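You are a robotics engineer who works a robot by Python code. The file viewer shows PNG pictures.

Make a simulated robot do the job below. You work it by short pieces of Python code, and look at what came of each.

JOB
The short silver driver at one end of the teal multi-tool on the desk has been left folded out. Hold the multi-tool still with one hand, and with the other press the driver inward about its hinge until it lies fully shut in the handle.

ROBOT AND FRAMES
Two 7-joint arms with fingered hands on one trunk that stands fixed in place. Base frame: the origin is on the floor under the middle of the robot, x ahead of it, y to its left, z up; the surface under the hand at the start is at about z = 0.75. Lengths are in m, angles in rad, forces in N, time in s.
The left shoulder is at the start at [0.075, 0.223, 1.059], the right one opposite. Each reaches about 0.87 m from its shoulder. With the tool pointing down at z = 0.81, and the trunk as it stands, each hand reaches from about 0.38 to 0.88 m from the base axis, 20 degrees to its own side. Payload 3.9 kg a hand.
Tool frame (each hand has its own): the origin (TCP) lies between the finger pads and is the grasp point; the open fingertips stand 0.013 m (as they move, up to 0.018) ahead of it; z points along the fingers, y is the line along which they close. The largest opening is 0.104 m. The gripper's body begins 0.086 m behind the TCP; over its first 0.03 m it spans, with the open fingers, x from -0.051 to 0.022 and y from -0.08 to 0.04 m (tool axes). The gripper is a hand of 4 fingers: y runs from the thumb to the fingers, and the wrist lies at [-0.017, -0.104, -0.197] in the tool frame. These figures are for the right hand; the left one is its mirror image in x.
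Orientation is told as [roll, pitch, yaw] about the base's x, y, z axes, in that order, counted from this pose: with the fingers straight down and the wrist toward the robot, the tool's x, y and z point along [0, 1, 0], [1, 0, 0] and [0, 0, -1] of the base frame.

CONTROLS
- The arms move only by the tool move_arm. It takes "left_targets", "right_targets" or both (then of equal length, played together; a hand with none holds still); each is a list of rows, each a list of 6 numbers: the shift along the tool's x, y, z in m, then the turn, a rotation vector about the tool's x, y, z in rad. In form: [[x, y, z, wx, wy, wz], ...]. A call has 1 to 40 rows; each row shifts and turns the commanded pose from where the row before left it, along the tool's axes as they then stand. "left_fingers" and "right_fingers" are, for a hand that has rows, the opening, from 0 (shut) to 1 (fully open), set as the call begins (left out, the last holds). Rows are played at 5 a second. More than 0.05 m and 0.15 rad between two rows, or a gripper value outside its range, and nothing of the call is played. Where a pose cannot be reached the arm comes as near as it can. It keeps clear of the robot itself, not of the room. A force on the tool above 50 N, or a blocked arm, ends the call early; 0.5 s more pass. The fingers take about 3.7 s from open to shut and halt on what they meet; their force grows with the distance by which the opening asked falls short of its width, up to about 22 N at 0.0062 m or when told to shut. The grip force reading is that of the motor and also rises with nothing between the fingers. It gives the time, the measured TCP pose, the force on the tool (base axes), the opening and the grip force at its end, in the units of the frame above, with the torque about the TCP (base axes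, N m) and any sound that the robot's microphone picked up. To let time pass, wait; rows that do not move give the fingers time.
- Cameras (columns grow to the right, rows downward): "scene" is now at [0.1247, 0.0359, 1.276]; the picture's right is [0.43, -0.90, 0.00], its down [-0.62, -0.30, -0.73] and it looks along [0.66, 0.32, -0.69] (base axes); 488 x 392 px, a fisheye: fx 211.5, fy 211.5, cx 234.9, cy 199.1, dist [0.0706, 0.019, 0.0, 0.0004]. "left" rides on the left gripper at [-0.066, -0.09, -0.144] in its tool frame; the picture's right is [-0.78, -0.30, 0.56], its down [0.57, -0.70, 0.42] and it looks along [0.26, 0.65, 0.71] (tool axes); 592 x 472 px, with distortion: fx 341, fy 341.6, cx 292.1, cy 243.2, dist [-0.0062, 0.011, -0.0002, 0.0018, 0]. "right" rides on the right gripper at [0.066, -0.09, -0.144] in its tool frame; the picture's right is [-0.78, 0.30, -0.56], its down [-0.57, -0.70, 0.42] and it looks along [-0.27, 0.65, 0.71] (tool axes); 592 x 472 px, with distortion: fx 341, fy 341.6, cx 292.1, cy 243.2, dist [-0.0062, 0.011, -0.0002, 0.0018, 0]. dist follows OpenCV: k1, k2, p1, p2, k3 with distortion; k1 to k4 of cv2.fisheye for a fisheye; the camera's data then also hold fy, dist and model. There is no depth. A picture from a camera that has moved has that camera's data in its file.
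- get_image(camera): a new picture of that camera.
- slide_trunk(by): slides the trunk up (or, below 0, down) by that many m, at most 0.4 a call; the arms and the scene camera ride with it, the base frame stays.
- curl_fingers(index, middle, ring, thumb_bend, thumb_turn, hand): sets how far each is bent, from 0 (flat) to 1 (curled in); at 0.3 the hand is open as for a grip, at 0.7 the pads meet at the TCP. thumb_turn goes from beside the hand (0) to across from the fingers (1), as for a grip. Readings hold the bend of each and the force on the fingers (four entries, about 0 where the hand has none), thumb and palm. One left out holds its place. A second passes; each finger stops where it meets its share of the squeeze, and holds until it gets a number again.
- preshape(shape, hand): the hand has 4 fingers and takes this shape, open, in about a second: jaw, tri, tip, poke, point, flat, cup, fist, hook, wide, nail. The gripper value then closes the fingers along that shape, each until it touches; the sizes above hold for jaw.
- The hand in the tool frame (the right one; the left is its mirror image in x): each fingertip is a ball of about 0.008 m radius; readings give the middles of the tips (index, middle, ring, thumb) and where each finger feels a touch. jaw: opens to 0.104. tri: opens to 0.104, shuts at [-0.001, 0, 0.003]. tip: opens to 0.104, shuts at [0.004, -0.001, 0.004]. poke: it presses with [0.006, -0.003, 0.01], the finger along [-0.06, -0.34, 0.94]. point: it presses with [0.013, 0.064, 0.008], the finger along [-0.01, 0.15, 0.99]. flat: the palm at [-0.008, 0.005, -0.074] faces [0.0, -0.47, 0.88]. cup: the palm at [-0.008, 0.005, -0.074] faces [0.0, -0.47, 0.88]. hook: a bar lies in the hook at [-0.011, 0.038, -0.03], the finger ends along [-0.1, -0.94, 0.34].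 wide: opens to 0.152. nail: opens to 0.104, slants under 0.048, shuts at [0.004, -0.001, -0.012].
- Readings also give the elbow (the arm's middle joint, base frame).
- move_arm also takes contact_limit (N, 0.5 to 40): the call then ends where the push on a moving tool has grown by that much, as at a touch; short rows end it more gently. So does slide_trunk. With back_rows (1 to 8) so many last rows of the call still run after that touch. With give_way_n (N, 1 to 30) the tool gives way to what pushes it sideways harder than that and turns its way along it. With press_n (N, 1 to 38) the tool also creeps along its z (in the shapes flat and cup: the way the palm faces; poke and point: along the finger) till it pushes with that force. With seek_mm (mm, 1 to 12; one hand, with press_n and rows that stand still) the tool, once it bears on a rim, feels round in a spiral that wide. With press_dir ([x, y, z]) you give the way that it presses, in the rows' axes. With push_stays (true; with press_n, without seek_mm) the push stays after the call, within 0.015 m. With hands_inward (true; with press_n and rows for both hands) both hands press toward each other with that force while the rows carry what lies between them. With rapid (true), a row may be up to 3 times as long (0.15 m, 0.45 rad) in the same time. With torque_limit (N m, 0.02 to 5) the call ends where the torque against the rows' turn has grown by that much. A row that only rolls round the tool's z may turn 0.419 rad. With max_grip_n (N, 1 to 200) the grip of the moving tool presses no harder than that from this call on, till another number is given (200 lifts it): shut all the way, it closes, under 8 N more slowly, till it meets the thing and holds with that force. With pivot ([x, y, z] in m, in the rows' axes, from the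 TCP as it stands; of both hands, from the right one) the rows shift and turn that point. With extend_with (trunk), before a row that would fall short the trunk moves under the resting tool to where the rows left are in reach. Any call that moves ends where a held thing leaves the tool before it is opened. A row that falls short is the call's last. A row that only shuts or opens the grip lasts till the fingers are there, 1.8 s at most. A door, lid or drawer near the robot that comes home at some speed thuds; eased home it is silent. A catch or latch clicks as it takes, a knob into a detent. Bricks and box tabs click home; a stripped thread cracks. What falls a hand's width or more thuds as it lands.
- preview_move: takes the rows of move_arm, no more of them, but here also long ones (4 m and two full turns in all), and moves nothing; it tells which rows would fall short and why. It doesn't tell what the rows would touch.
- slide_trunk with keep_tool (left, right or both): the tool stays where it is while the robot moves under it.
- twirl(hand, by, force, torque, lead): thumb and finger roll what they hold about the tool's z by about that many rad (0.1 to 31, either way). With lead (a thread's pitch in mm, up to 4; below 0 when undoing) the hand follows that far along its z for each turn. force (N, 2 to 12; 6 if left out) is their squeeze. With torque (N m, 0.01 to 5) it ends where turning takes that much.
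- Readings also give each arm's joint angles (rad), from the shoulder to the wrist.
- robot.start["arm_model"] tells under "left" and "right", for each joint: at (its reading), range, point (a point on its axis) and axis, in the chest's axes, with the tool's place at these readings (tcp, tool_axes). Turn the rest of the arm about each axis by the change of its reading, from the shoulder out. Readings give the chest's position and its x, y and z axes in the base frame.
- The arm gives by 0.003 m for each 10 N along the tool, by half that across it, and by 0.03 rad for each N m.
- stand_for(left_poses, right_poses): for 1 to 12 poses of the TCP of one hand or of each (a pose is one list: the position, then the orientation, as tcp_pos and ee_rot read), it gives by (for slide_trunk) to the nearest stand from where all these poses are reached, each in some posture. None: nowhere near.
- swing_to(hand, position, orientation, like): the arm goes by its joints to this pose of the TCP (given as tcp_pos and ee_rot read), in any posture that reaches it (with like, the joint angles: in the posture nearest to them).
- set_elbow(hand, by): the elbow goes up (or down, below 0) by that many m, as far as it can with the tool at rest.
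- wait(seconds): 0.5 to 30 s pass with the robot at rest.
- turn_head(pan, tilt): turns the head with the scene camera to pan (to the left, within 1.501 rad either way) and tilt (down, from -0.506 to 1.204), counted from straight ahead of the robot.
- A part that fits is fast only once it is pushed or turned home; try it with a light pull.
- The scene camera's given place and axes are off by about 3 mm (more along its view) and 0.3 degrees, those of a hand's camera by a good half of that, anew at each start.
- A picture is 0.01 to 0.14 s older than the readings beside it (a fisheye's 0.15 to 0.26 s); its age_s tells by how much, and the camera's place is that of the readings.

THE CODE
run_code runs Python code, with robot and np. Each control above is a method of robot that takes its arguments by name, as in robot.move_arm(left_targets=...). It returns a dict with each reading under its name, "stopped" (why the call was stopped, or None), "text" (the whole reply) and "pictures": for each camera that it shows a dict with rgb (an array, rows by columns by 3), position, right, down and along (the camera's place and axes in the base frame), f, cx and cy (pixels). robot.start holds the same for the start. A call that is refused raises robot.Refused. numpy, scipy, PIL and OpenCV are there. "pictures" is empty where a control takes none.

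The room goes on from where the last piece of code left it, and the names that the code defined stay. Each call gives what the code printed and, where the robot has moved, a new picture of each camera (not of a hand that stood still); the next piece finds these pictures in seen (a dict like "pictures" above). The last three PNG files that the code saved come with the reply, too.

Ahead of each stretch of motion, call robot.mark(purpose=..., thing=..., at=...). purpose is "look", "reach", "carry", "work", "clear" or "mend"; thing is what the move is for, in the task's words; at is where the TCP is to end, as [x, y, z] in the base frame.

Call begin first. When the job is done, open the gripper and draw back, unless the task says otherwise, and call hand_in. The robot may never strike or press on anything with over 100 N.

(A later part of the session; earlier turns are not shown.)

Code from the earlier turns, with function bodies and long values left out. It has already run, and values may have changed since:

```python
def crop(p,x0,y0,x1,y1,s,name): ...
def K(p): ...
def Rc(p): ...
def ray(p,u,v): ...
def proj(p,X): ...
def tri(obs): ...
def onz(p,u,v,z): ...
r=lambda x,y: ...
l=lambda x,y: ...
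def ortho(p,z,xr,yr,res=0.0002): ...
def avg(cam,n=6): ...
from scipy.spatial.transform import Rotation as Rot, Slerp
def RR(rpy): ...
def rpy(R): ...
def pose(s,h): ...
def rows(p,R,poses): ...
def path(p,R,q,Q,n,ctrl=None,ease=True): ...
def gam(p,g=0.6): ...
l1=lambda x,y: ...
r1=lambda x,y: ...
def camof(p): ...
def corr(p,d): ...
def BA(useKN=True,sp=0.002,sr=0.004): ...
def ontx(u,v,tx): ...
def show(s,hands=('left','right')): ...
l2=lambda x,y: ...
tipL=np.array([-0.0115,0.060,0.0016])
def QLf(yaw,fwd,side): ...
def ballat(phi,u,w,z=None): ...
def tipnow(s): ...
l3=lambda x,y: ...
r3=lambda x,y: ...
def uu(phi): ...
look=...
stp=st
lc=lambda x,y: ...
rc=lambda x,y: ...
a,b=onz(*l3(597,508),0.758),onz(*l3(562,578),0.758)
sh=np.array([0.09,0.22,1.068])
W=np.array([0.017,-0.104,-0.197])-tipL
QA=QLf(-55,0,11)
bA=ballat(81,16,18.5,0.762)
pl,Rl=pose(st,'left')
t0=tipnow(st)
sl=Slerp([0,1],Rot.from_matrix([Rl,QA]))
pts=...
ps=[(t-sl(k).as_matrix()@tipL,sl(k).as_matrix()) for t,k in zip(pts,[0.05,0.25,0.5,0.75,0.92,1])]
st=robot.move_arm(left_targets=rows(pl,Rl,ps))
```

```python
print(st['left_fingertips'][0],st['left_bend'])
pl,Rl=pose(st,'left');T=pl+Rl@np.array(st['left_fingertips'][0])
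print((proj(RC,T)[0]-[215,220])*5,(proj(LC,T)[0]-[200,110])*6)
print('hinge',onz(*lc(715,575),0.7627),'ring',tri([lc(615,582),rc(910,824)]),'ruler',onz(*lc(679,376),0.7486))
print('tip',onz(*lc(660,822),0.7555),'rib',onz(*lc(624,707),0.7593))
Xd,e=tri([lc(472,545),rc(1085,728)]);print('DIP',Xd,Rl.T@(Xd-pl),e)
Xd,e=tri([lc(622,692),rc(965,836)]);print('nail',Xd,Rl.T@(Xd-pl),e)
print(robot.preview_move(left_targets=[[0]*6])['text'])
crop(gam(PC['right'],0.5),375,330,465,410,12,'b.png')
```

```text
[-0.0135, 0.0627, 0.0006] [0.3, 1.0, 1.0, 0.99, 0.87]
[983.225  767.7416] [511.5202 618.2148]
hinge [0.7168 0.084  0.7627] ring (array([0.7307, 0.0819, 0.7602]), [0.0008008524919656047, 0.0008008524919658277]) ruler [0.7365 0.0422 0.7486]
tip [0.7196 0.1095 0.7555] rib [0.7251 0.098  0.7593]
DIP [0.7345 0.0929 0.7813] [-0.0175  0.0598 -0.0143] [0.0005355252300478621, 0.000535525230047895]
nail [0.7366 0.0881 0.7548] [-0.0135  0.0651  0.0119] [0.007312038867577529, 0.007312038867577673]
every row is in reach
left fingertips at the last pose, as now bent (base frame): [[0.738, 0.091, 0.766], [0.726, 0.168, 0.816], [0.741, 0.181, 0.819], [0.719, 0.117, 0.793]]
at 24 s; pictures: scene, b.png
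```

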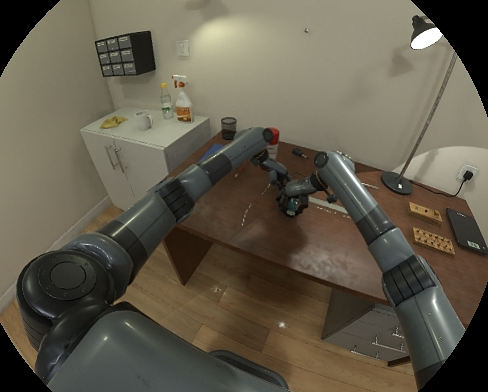

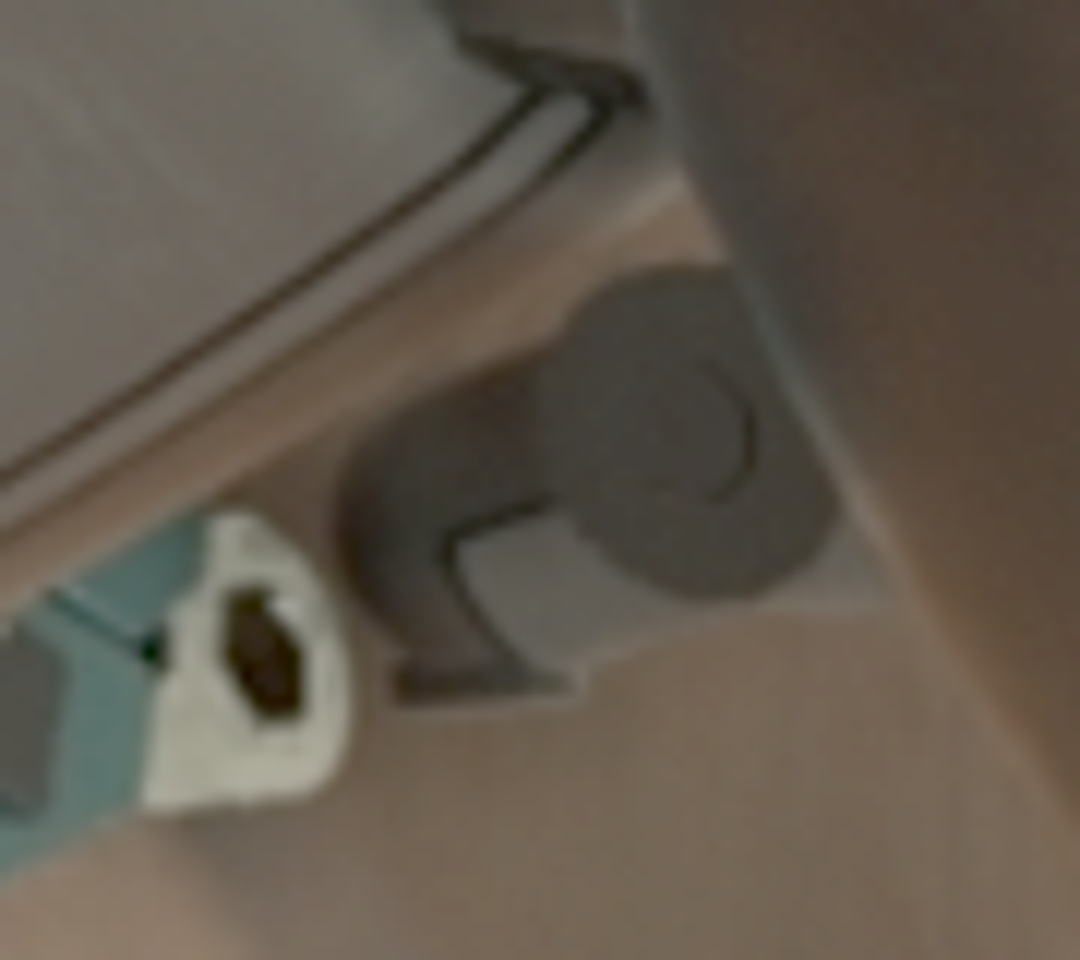

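```python
tipL=np.array([-0.013,0.0627,0.0008]);H=np.array([0.7172,0.0835,0.7627])
b=ballat(83,17,18,0.7525)
robot.mark(purpose='mend',thing='silver driver',at=(b+[0,0,0.003]-QA@tipL).tolist())
pl,Rl=pose(st,'left');t0=tipnow(st)
pts=[np.r_[(t0[:2]+b[:2])/2,0.765],np.r_[b[:2],0.7635]]+[np.r_[b[:2],z] for z in np.arange(0.762,0.752,-0.001)]
st=robot.move_arm(left_targets=rows(pl,Rl,[(t-QA@tipL,QA) for t in pts]),contact_limit=2.0)
show(st);print(tipnow(st),b)
print(robot.preview_move(left_targets=[[0]*6])['text'])
look()
```

```text
t 27.0 stopped stopped in row 11 (left hand): the force on the tool changed by as much as was asked; the commanded pose now lies on the row's line, as far along as the tool got
left [0.7121 0.1576 0.7537] [-0.192, -0.003, -0.963] F [-0.1, -0.3, 1.2] T [-0.11, -0.01, -0.01] w 0.0 ff [1.4, 0.0, 0.1, 0.1, 0.0, 0.1]
[[0.7369 0.0985 0.7559]]
right [0.6429 0.0737 0.7627] [-0.002, -0.002, 1.624] F [-0.7, 0.8, -0.1] T [-0.02, -0.05, 0.0] w 0.0252 ff [13.1, 10.8, 0.0, 0.0, 21.6, 0.0]
[[0.6346 0.0908 0.7589]
 [0.6526 0.0983 0.7587]
 [0.6442 0.0522 0.7589]]
  | left_grip_force: 0.0
  | left_touch: [[-0.012, 0.0629, 0.0064], -, -, -]
  | right_grip_force: 22.1
  | right_touch: [[0.0082, 0.0144, 0.0026], [-0.0112, 0.0192, 0.0024], -, [-0.0007, -0.0163, 0.0021]]
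  | stopped in row 11 (left hand): the force on the tool changed by as much as was asked; the commanded pose now lies on the row's line, as far along as the tool got
[0.7373 0.0988 0.7556] [0.7371 0.0982 0.7525]
every row is in reach
left fingertips at the last pose, as now bent (base frame): [[0.738, 0.098, 0.756], [0.726, 0.175, 0.806], [0.74, 0.189, 0.809], [0.718, 0.124, 0.783]]
at 27 s; pictures: scene, left, a.png, b.png, c.png
```

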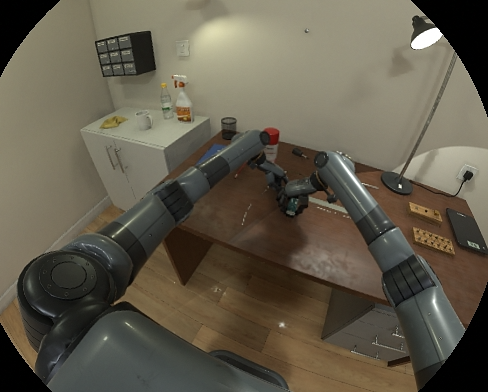

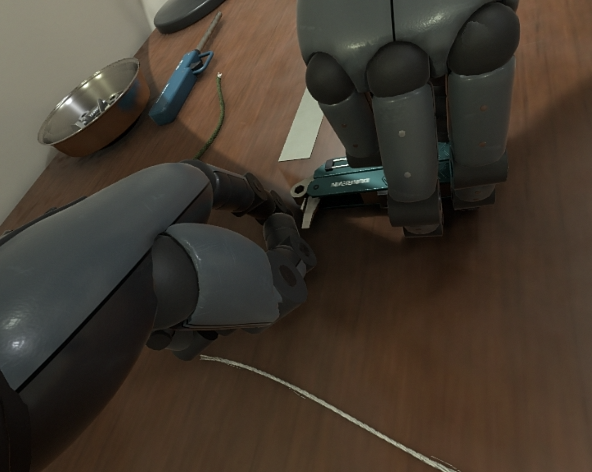

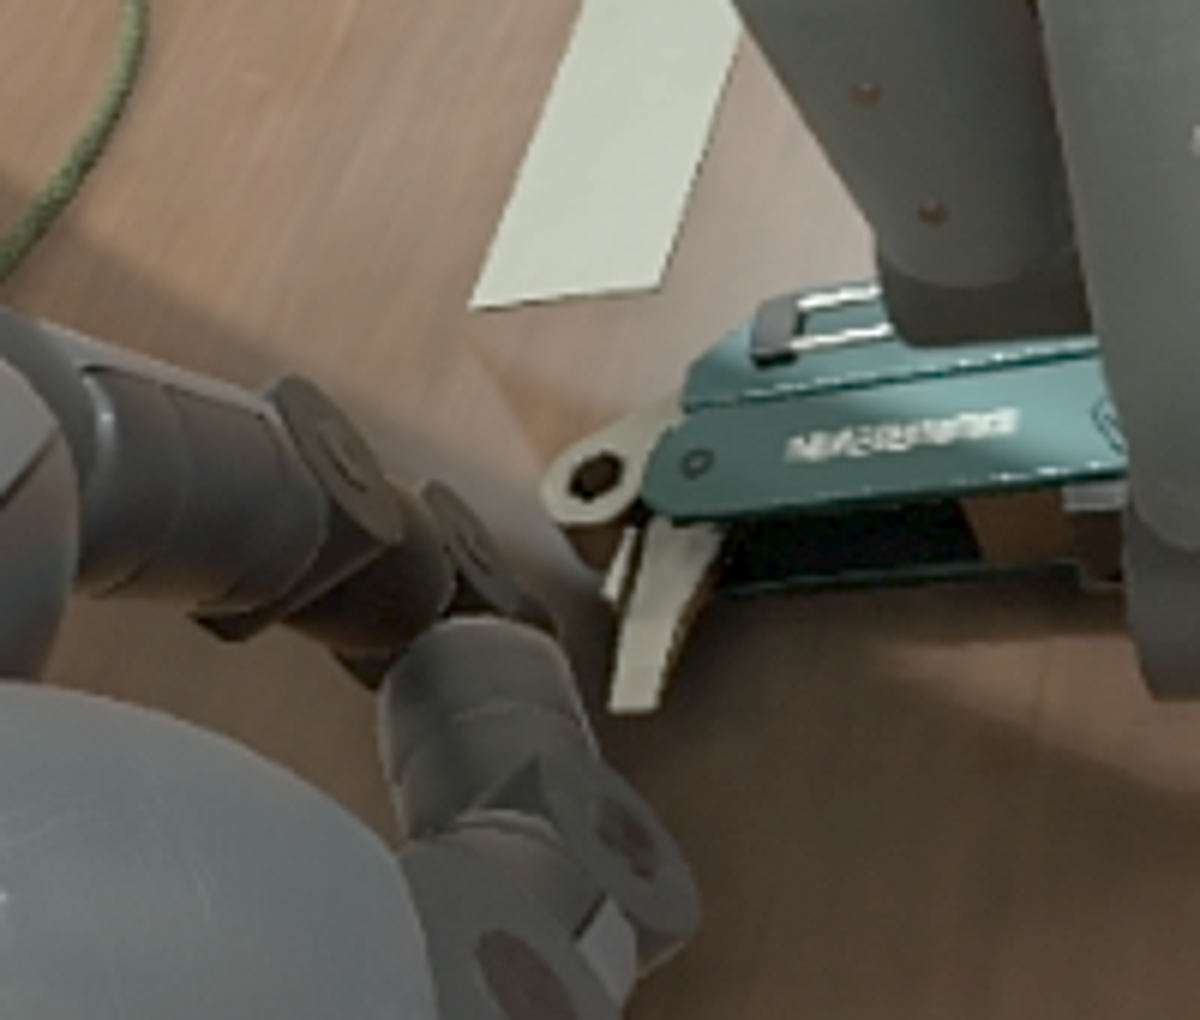

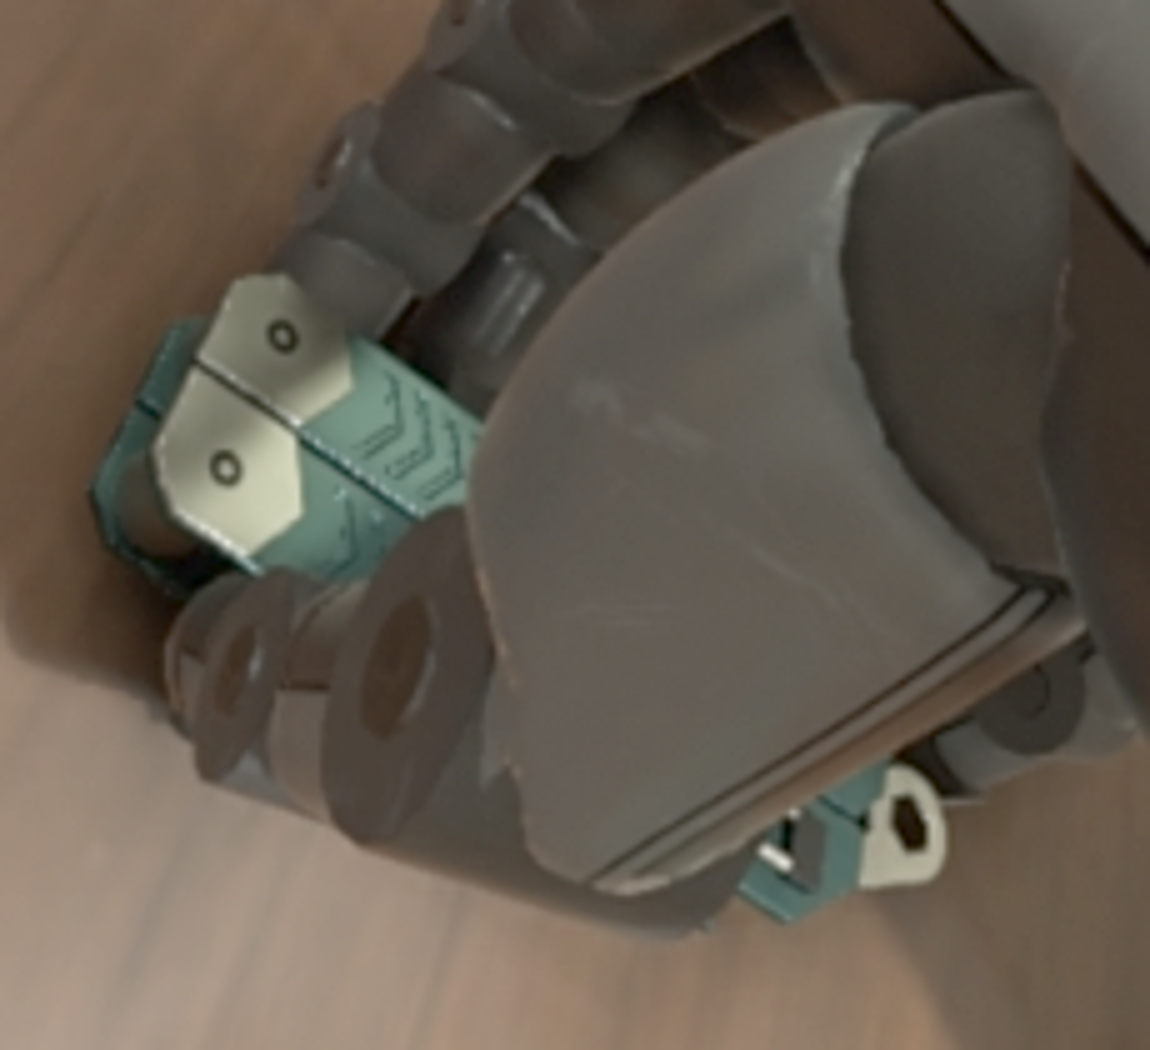

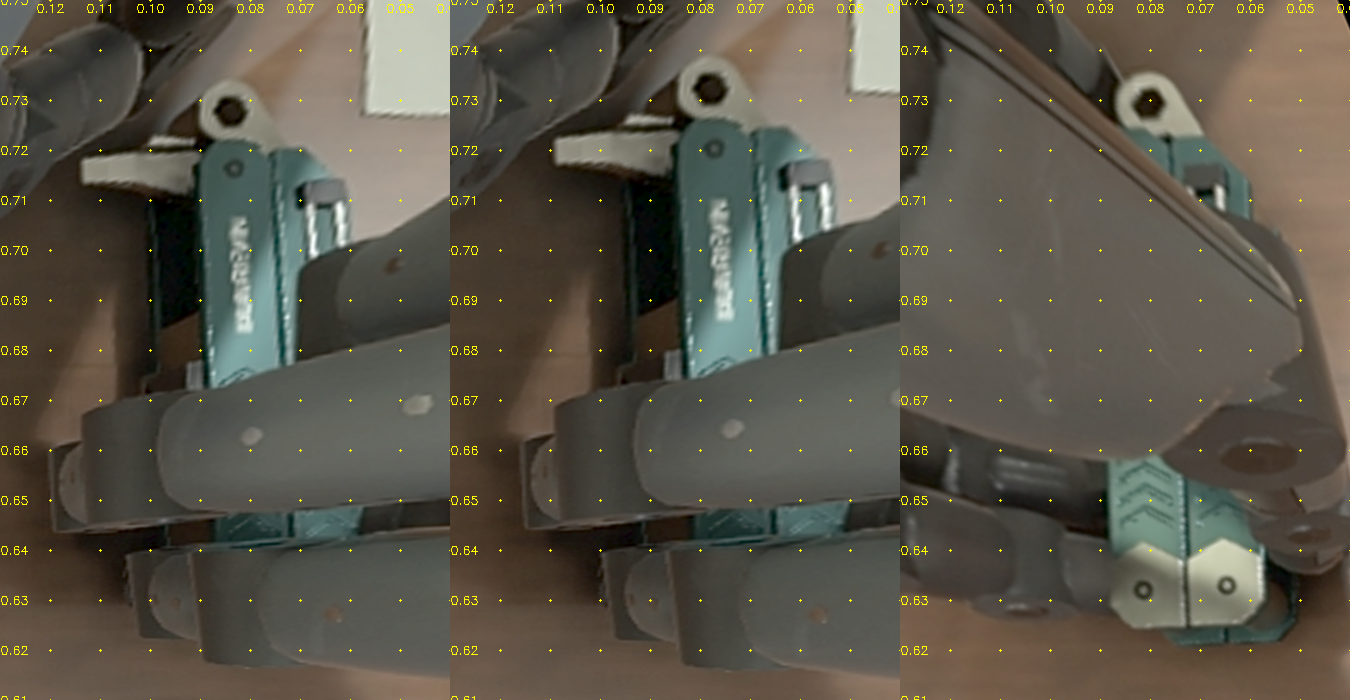

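```python
pl,Rl=pose(st,'left');t0=tipnow(st);ZT=t0[2]
b1=ballat(83,15.0,12.8)
pts=[t0+(b1-t0)*k for k in (0.33,0.66,1)]+[ballat(phi,15-1.0*(phi-83)/37,12.6) for phi in np.linspace(87,120,9)]
robot.mark(purpose='work',thing='silver driver',at=(pts[-1]-QA@tipL).tolist())
st=robot.move_arm(left_targets=rows(pl,Rl,[(t-Rl@tipL,Rl) for t in pts])+[[0]*6]*2,contact_limit=13.0)
show(st);print(tipnow(st),pts[-1],st['left_fingertips'][0])
look()
```

```text
t 29.9 stopped None
left [0.696  0.1605 0.7537] [-0.192, -0.004, -0.96] F [0.8, -0.5, 1.1] T [-0.09, -0.06, 0.05] w 0.096 ff [1.9, 0.1, 0.0, 0.1, 0.0, 0.1]
[[0.7211 0.1021 0.7567]]
right [0.6427 0.0735 0.7627] [-0.002, -0.002, 1.624] F [-1.2, -0.1, -0.3] T [-0.03, -0.04, -0.02] w 0.0253 ff [14.6, 9.4, 0.0, 0.0, 22.7, 0.0]
[[0.6344 0.0906 0.7589]
 [0.6524 0.0981 0.7587]
 [0.6429 0.0512 0.76  ]]
  | left_mean force: [1.01, -0.09, 1.21]
  | left_grip_force: 0.1
  | left_touch: [[-0.0137, 0.0631, 0.0044], -, -, -]
  | right_mean force: [-0.98, -0.5, 0.02]
  | right_grip_force: 21.9
  | right_touch: [[0.007, 0.0129, 0.002], [-0.011, 0.0185, 0.0025], -, [0.0001, -0.0169, 0.0026]]
[0.7214 0.1017 0.7556] [0.7211 0.1019 0.7556] [-0.0132, 0.0622, -0.0002]
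at 30 s; pictures: scene, left, a.png, b.png, c.png
```

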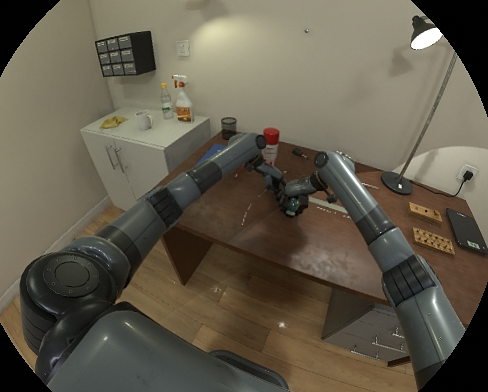

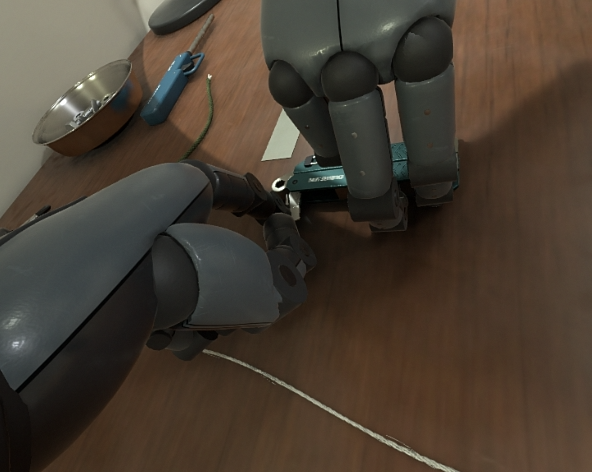

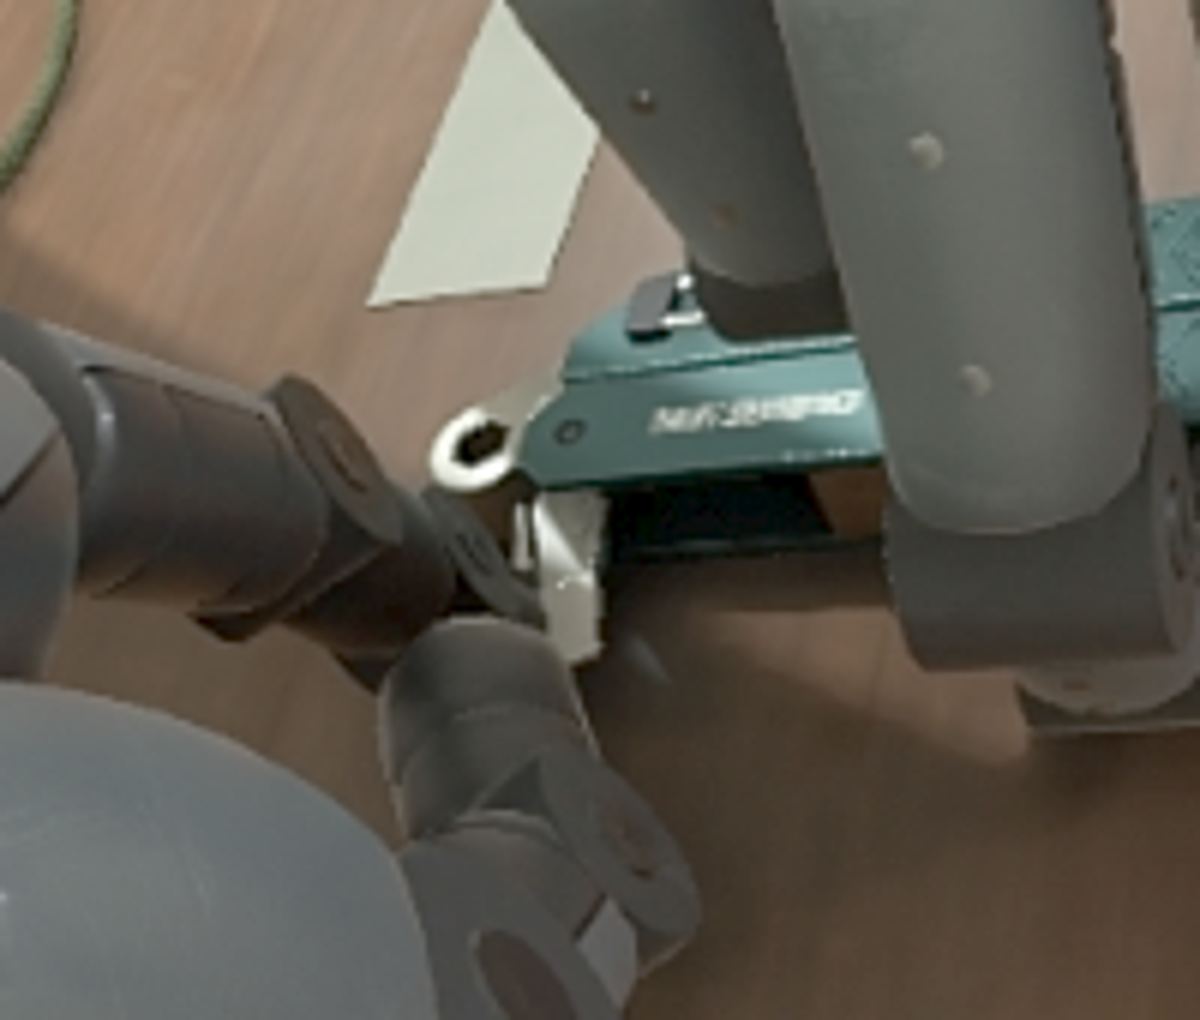

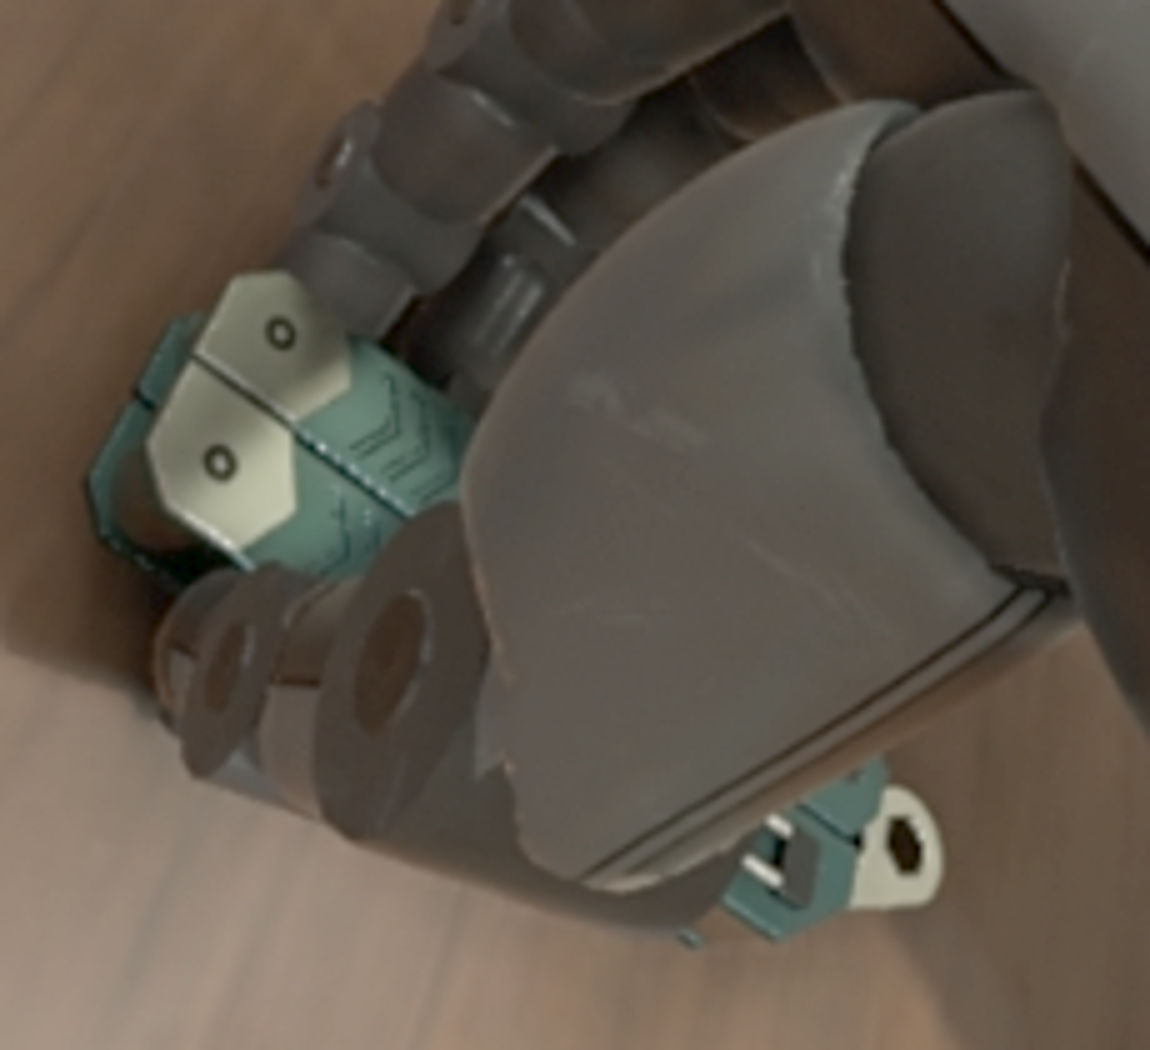

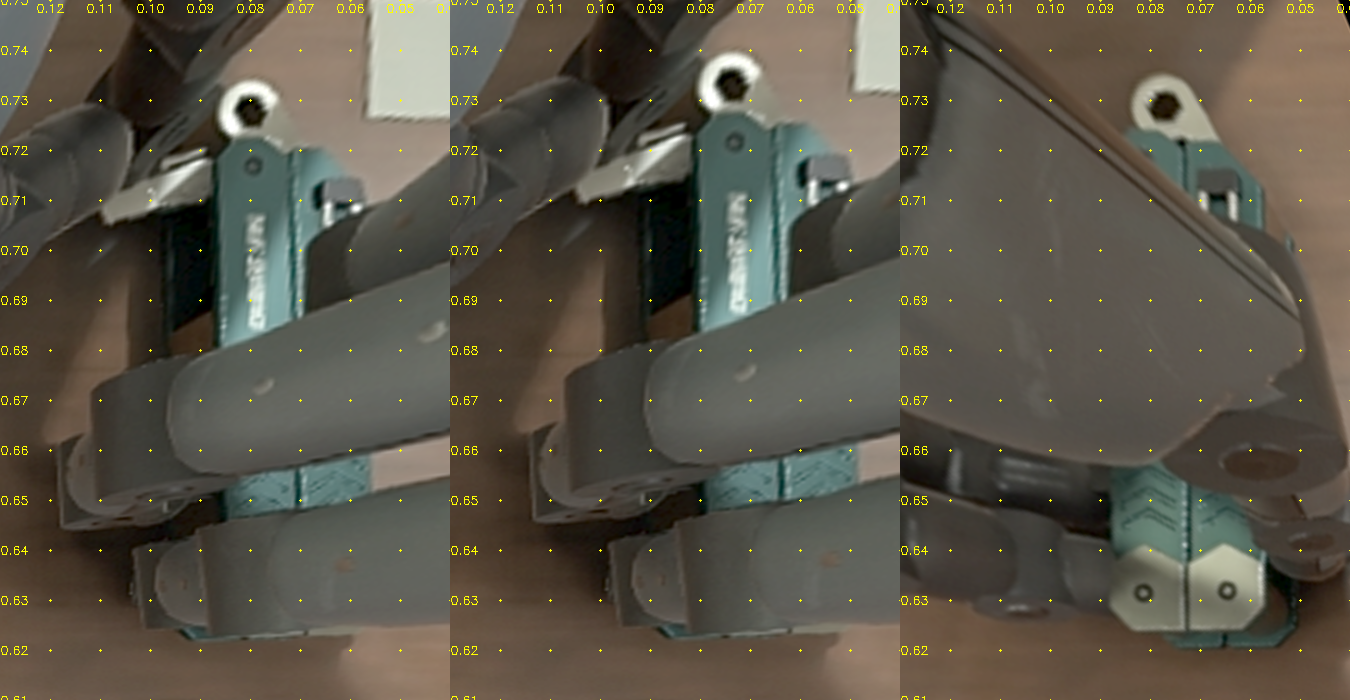

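```python
H=np.array([0.7170,0.0790,0.7627])
pl,Rl=pose(st,'left');t0=tipnow(st)
QB=QLf(-68,10,10);sl=Slerp([0,1],Rot.from_matrix([Rl,QB]))
n=14;ps=[]
for i in range(1,n+1):
    k=i/n;phi=103+(160-103)*k
    t=ballat(phi,np.interp(k,[0,0.3,0.75,1],[21.3,23,23,22]),np.interp(k,[0,0.5,1],[9.3,9.8,11.5]),0.7556+0.001*k)
    Q=sl(k).as_matrix();ps.append((t-Q@tipL,Q))
rw=rows(pl,Rl,ps)+[[0]*6]*2
pv=robot.preview_move(left_targets=rw)['text'];print(pv,t)
if pv.startswith('every'):
    robot.mark(purpose='work',thing='silver driver',at=ps[-1][0].tolist())
    st=robot.move_arm(left_targets=rw,contact_limit=6.0)
    show(st);print(tipnow(st),st['left_fingertips'][0])
    look()
```

```text
every row is in reach
left fingertips at the last pose, as now bent (base frame): [[0.7, 0.098, 0.757], [0.702, 0.181, 0.794], [0.719, 0.192, 0.797], [0.685, 0.131, 0.778]] [0.7003 0.0973 0.7566]
t 33.4 stopped None
left [0.6886 0.1578 0.7449] [-0.179, -0.168, -1.185] F [-0.7, -0.1, 0.7] T [-0.01, -0.01, -0.01] w 0.096 ff [0.8, 0.0, 0.1, 0.0, 0.0, 0.0]
[[0.7003 0.0962 0.758 ]]
right [0.6431 0.0734 0.7626] [-0.002, -0.002, 1.623] F [-0.6, -1.0, 0.4] T [-0.08, -0.03, -0.02] w 0.0252 ff [14.1, 9.5, 0.0, 0.0, 22.9, 0.0]
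[[0.6348 0.0905 0.7588]
 [0.6528 0.0979 0.7586]
 [0.6447 0.0516 0.7603]]
  | left_mean force: [-0.02, 0.29, 0.13]
  | left_grip_force: 0.1
  | left_touch: [[-0.0132, 0.0661, 0.0027], -, -, -]
  | right_mean force: [-0.03, -0.81, 0.34]
  | right_grip_force: 22.2
  | right_touch: [[0.0082, 0.0126, 0.0016], [-0.0108, 0.0189, 0.003], -, [-0.0005, -0.0165, 0.0021]]
  | heard: click
[0.6998 0.0959 0.7569] [-0.0126, 0.0628, -0.0004]
at 33 s; pictures: scene, left, a.png, b.png, c.png
```

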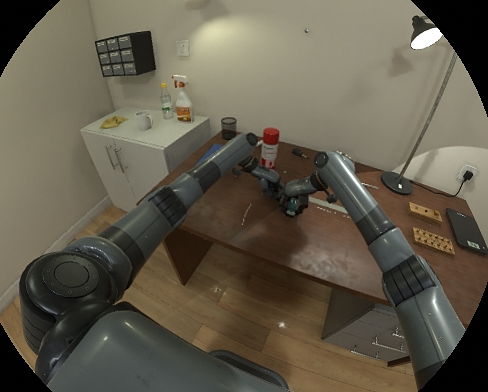

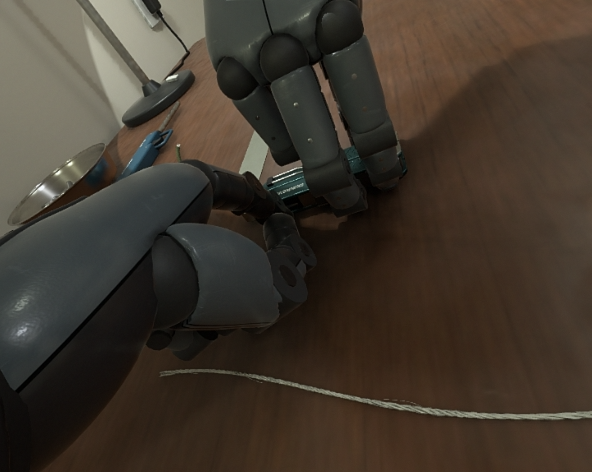

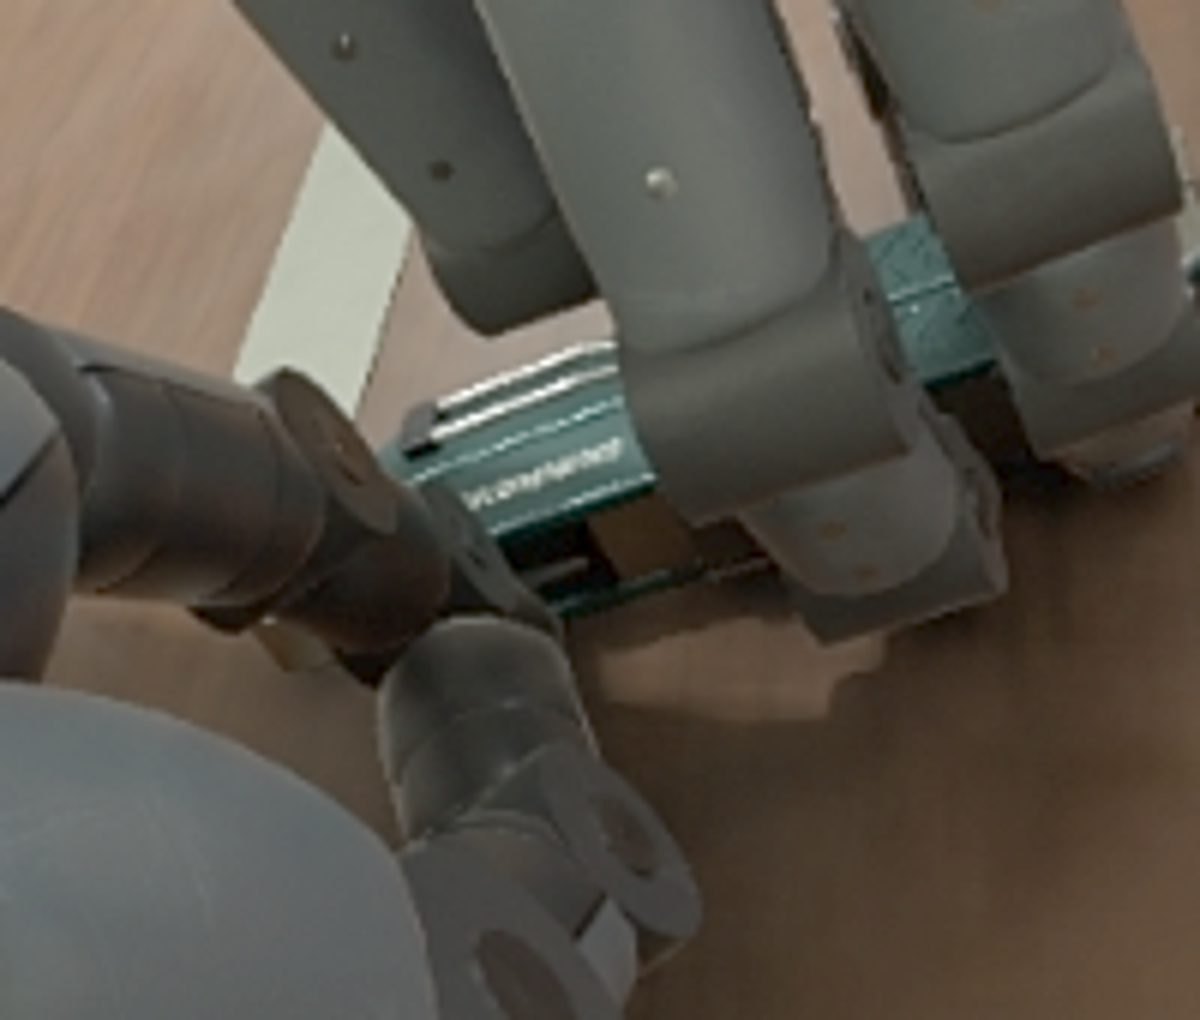

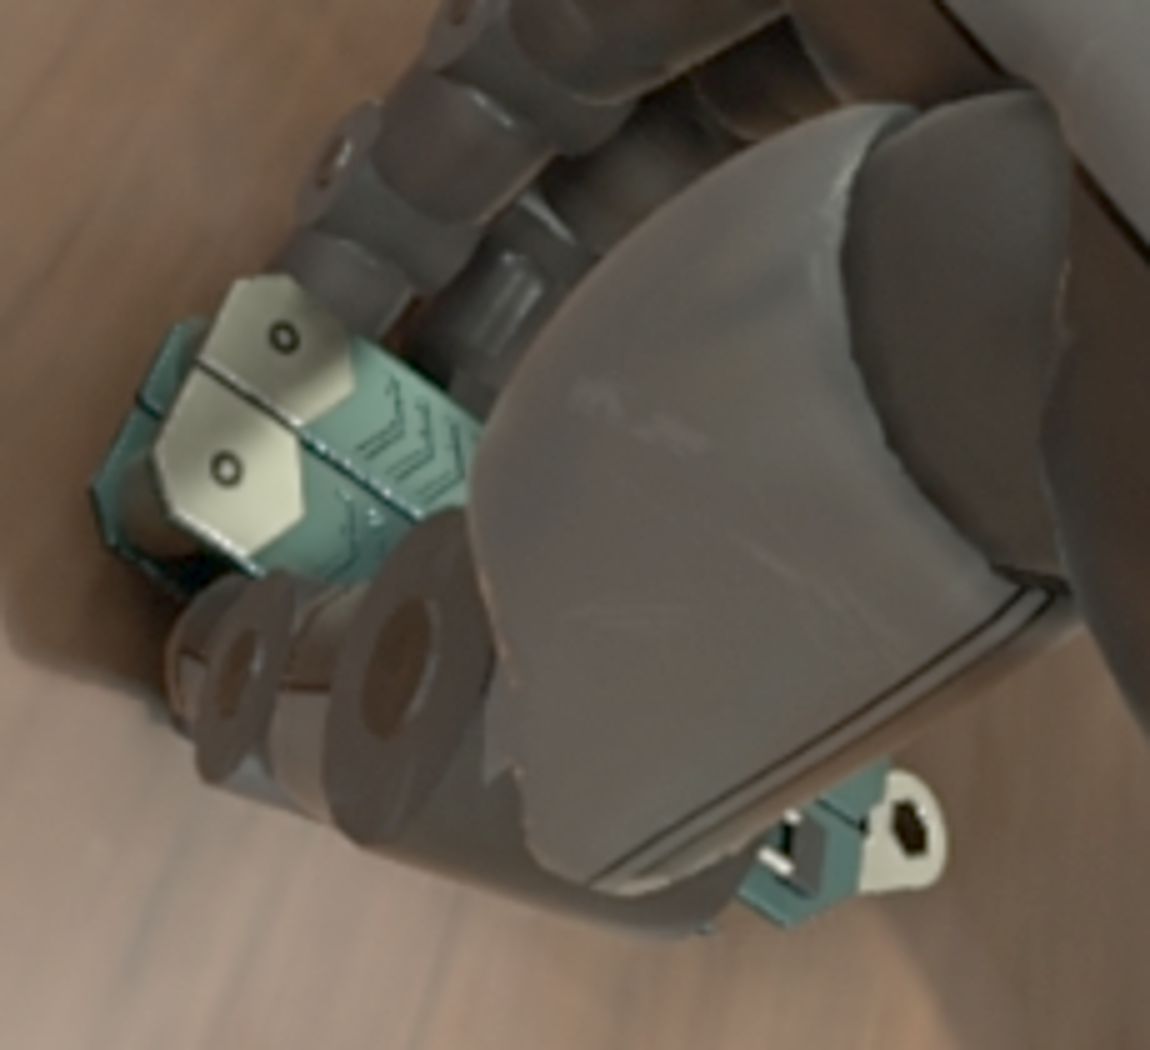

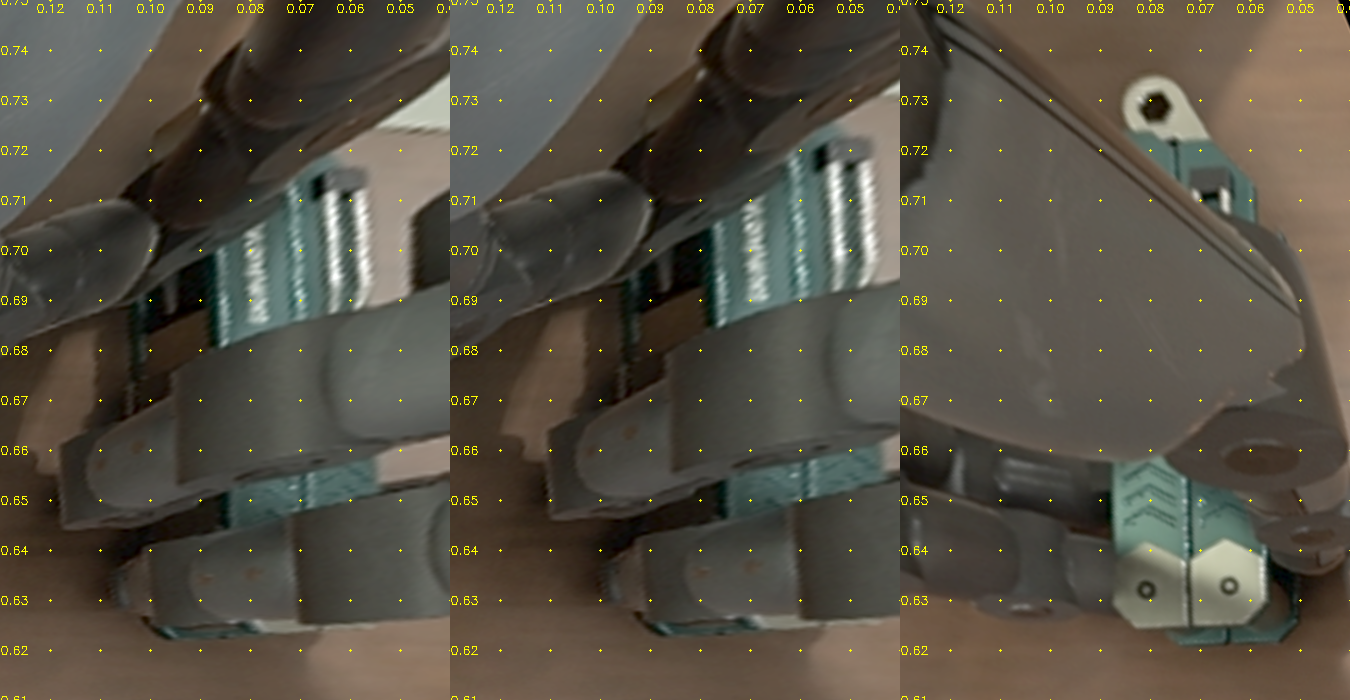

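```python
pl,Rl=pose(st,'left');t0=tipnow(st)
QC=QLf(-63,0,0);t1=np.array([0.722,0.135,0.800])
robot.mark(purpose='clear',thing='silver driver',at=(t1-QC@tipL).tolist())
ps=[(t-Q@tipL,Q) for t,Q in path(t0,Rl,t1,QC,8,ctrl=t0+[0.012,0.025,0.008])]
st=robot.move_arm(left_targets=rows(pl,Rl,ps)+[[0]*6])
show(st)
LCprev=LC
look()
PL=avg('left',12);u,v=proj(LC,[0.705,0.085,0.757])[0].astype(int)
crop(gam(PL,0.45),u-50,v-40,u+50,v+35,12,'b.png');print(u,v)
```

```text
t 35.6 stopped None
left [0.7067 0.1981 0.7987] [0.001, 0.0, -1.102] F [0.4, 0.8, -0.2] T [-0.02, -0.03, 0.0] w 0.096 ff [0.1, 0.1, 0.1, 0.1, 0.0, 0.1]
[[0.7238 0.1364 0.7991]]
right [0.6431 0.0738 0.7626] [-0.002, -0.002, 1.624] F [0.0, -0.6, 0.3] T [-0.03, -0.04, -0.01] w 0.0253 ff [14.0, 10.2, 0.0, 0.1, 23.0, 0.0]
[[0.6348 0.0909 0.7588]
 [0.6528 0.0984 0.7586]
 [0.6448 0.052  0.7603]]
  | left_grip_force: 0.0
  | right_grip_force: 22.2
  | right_touch: [[0.0072, 0.0128, 0.0022], [-0.0115, 0.0186, 0.0024], -, [0.0003, -0.0178, 0.0033]]
341 180
at 36 s; pictures: scene, left, a.png, c.png, b.png
```

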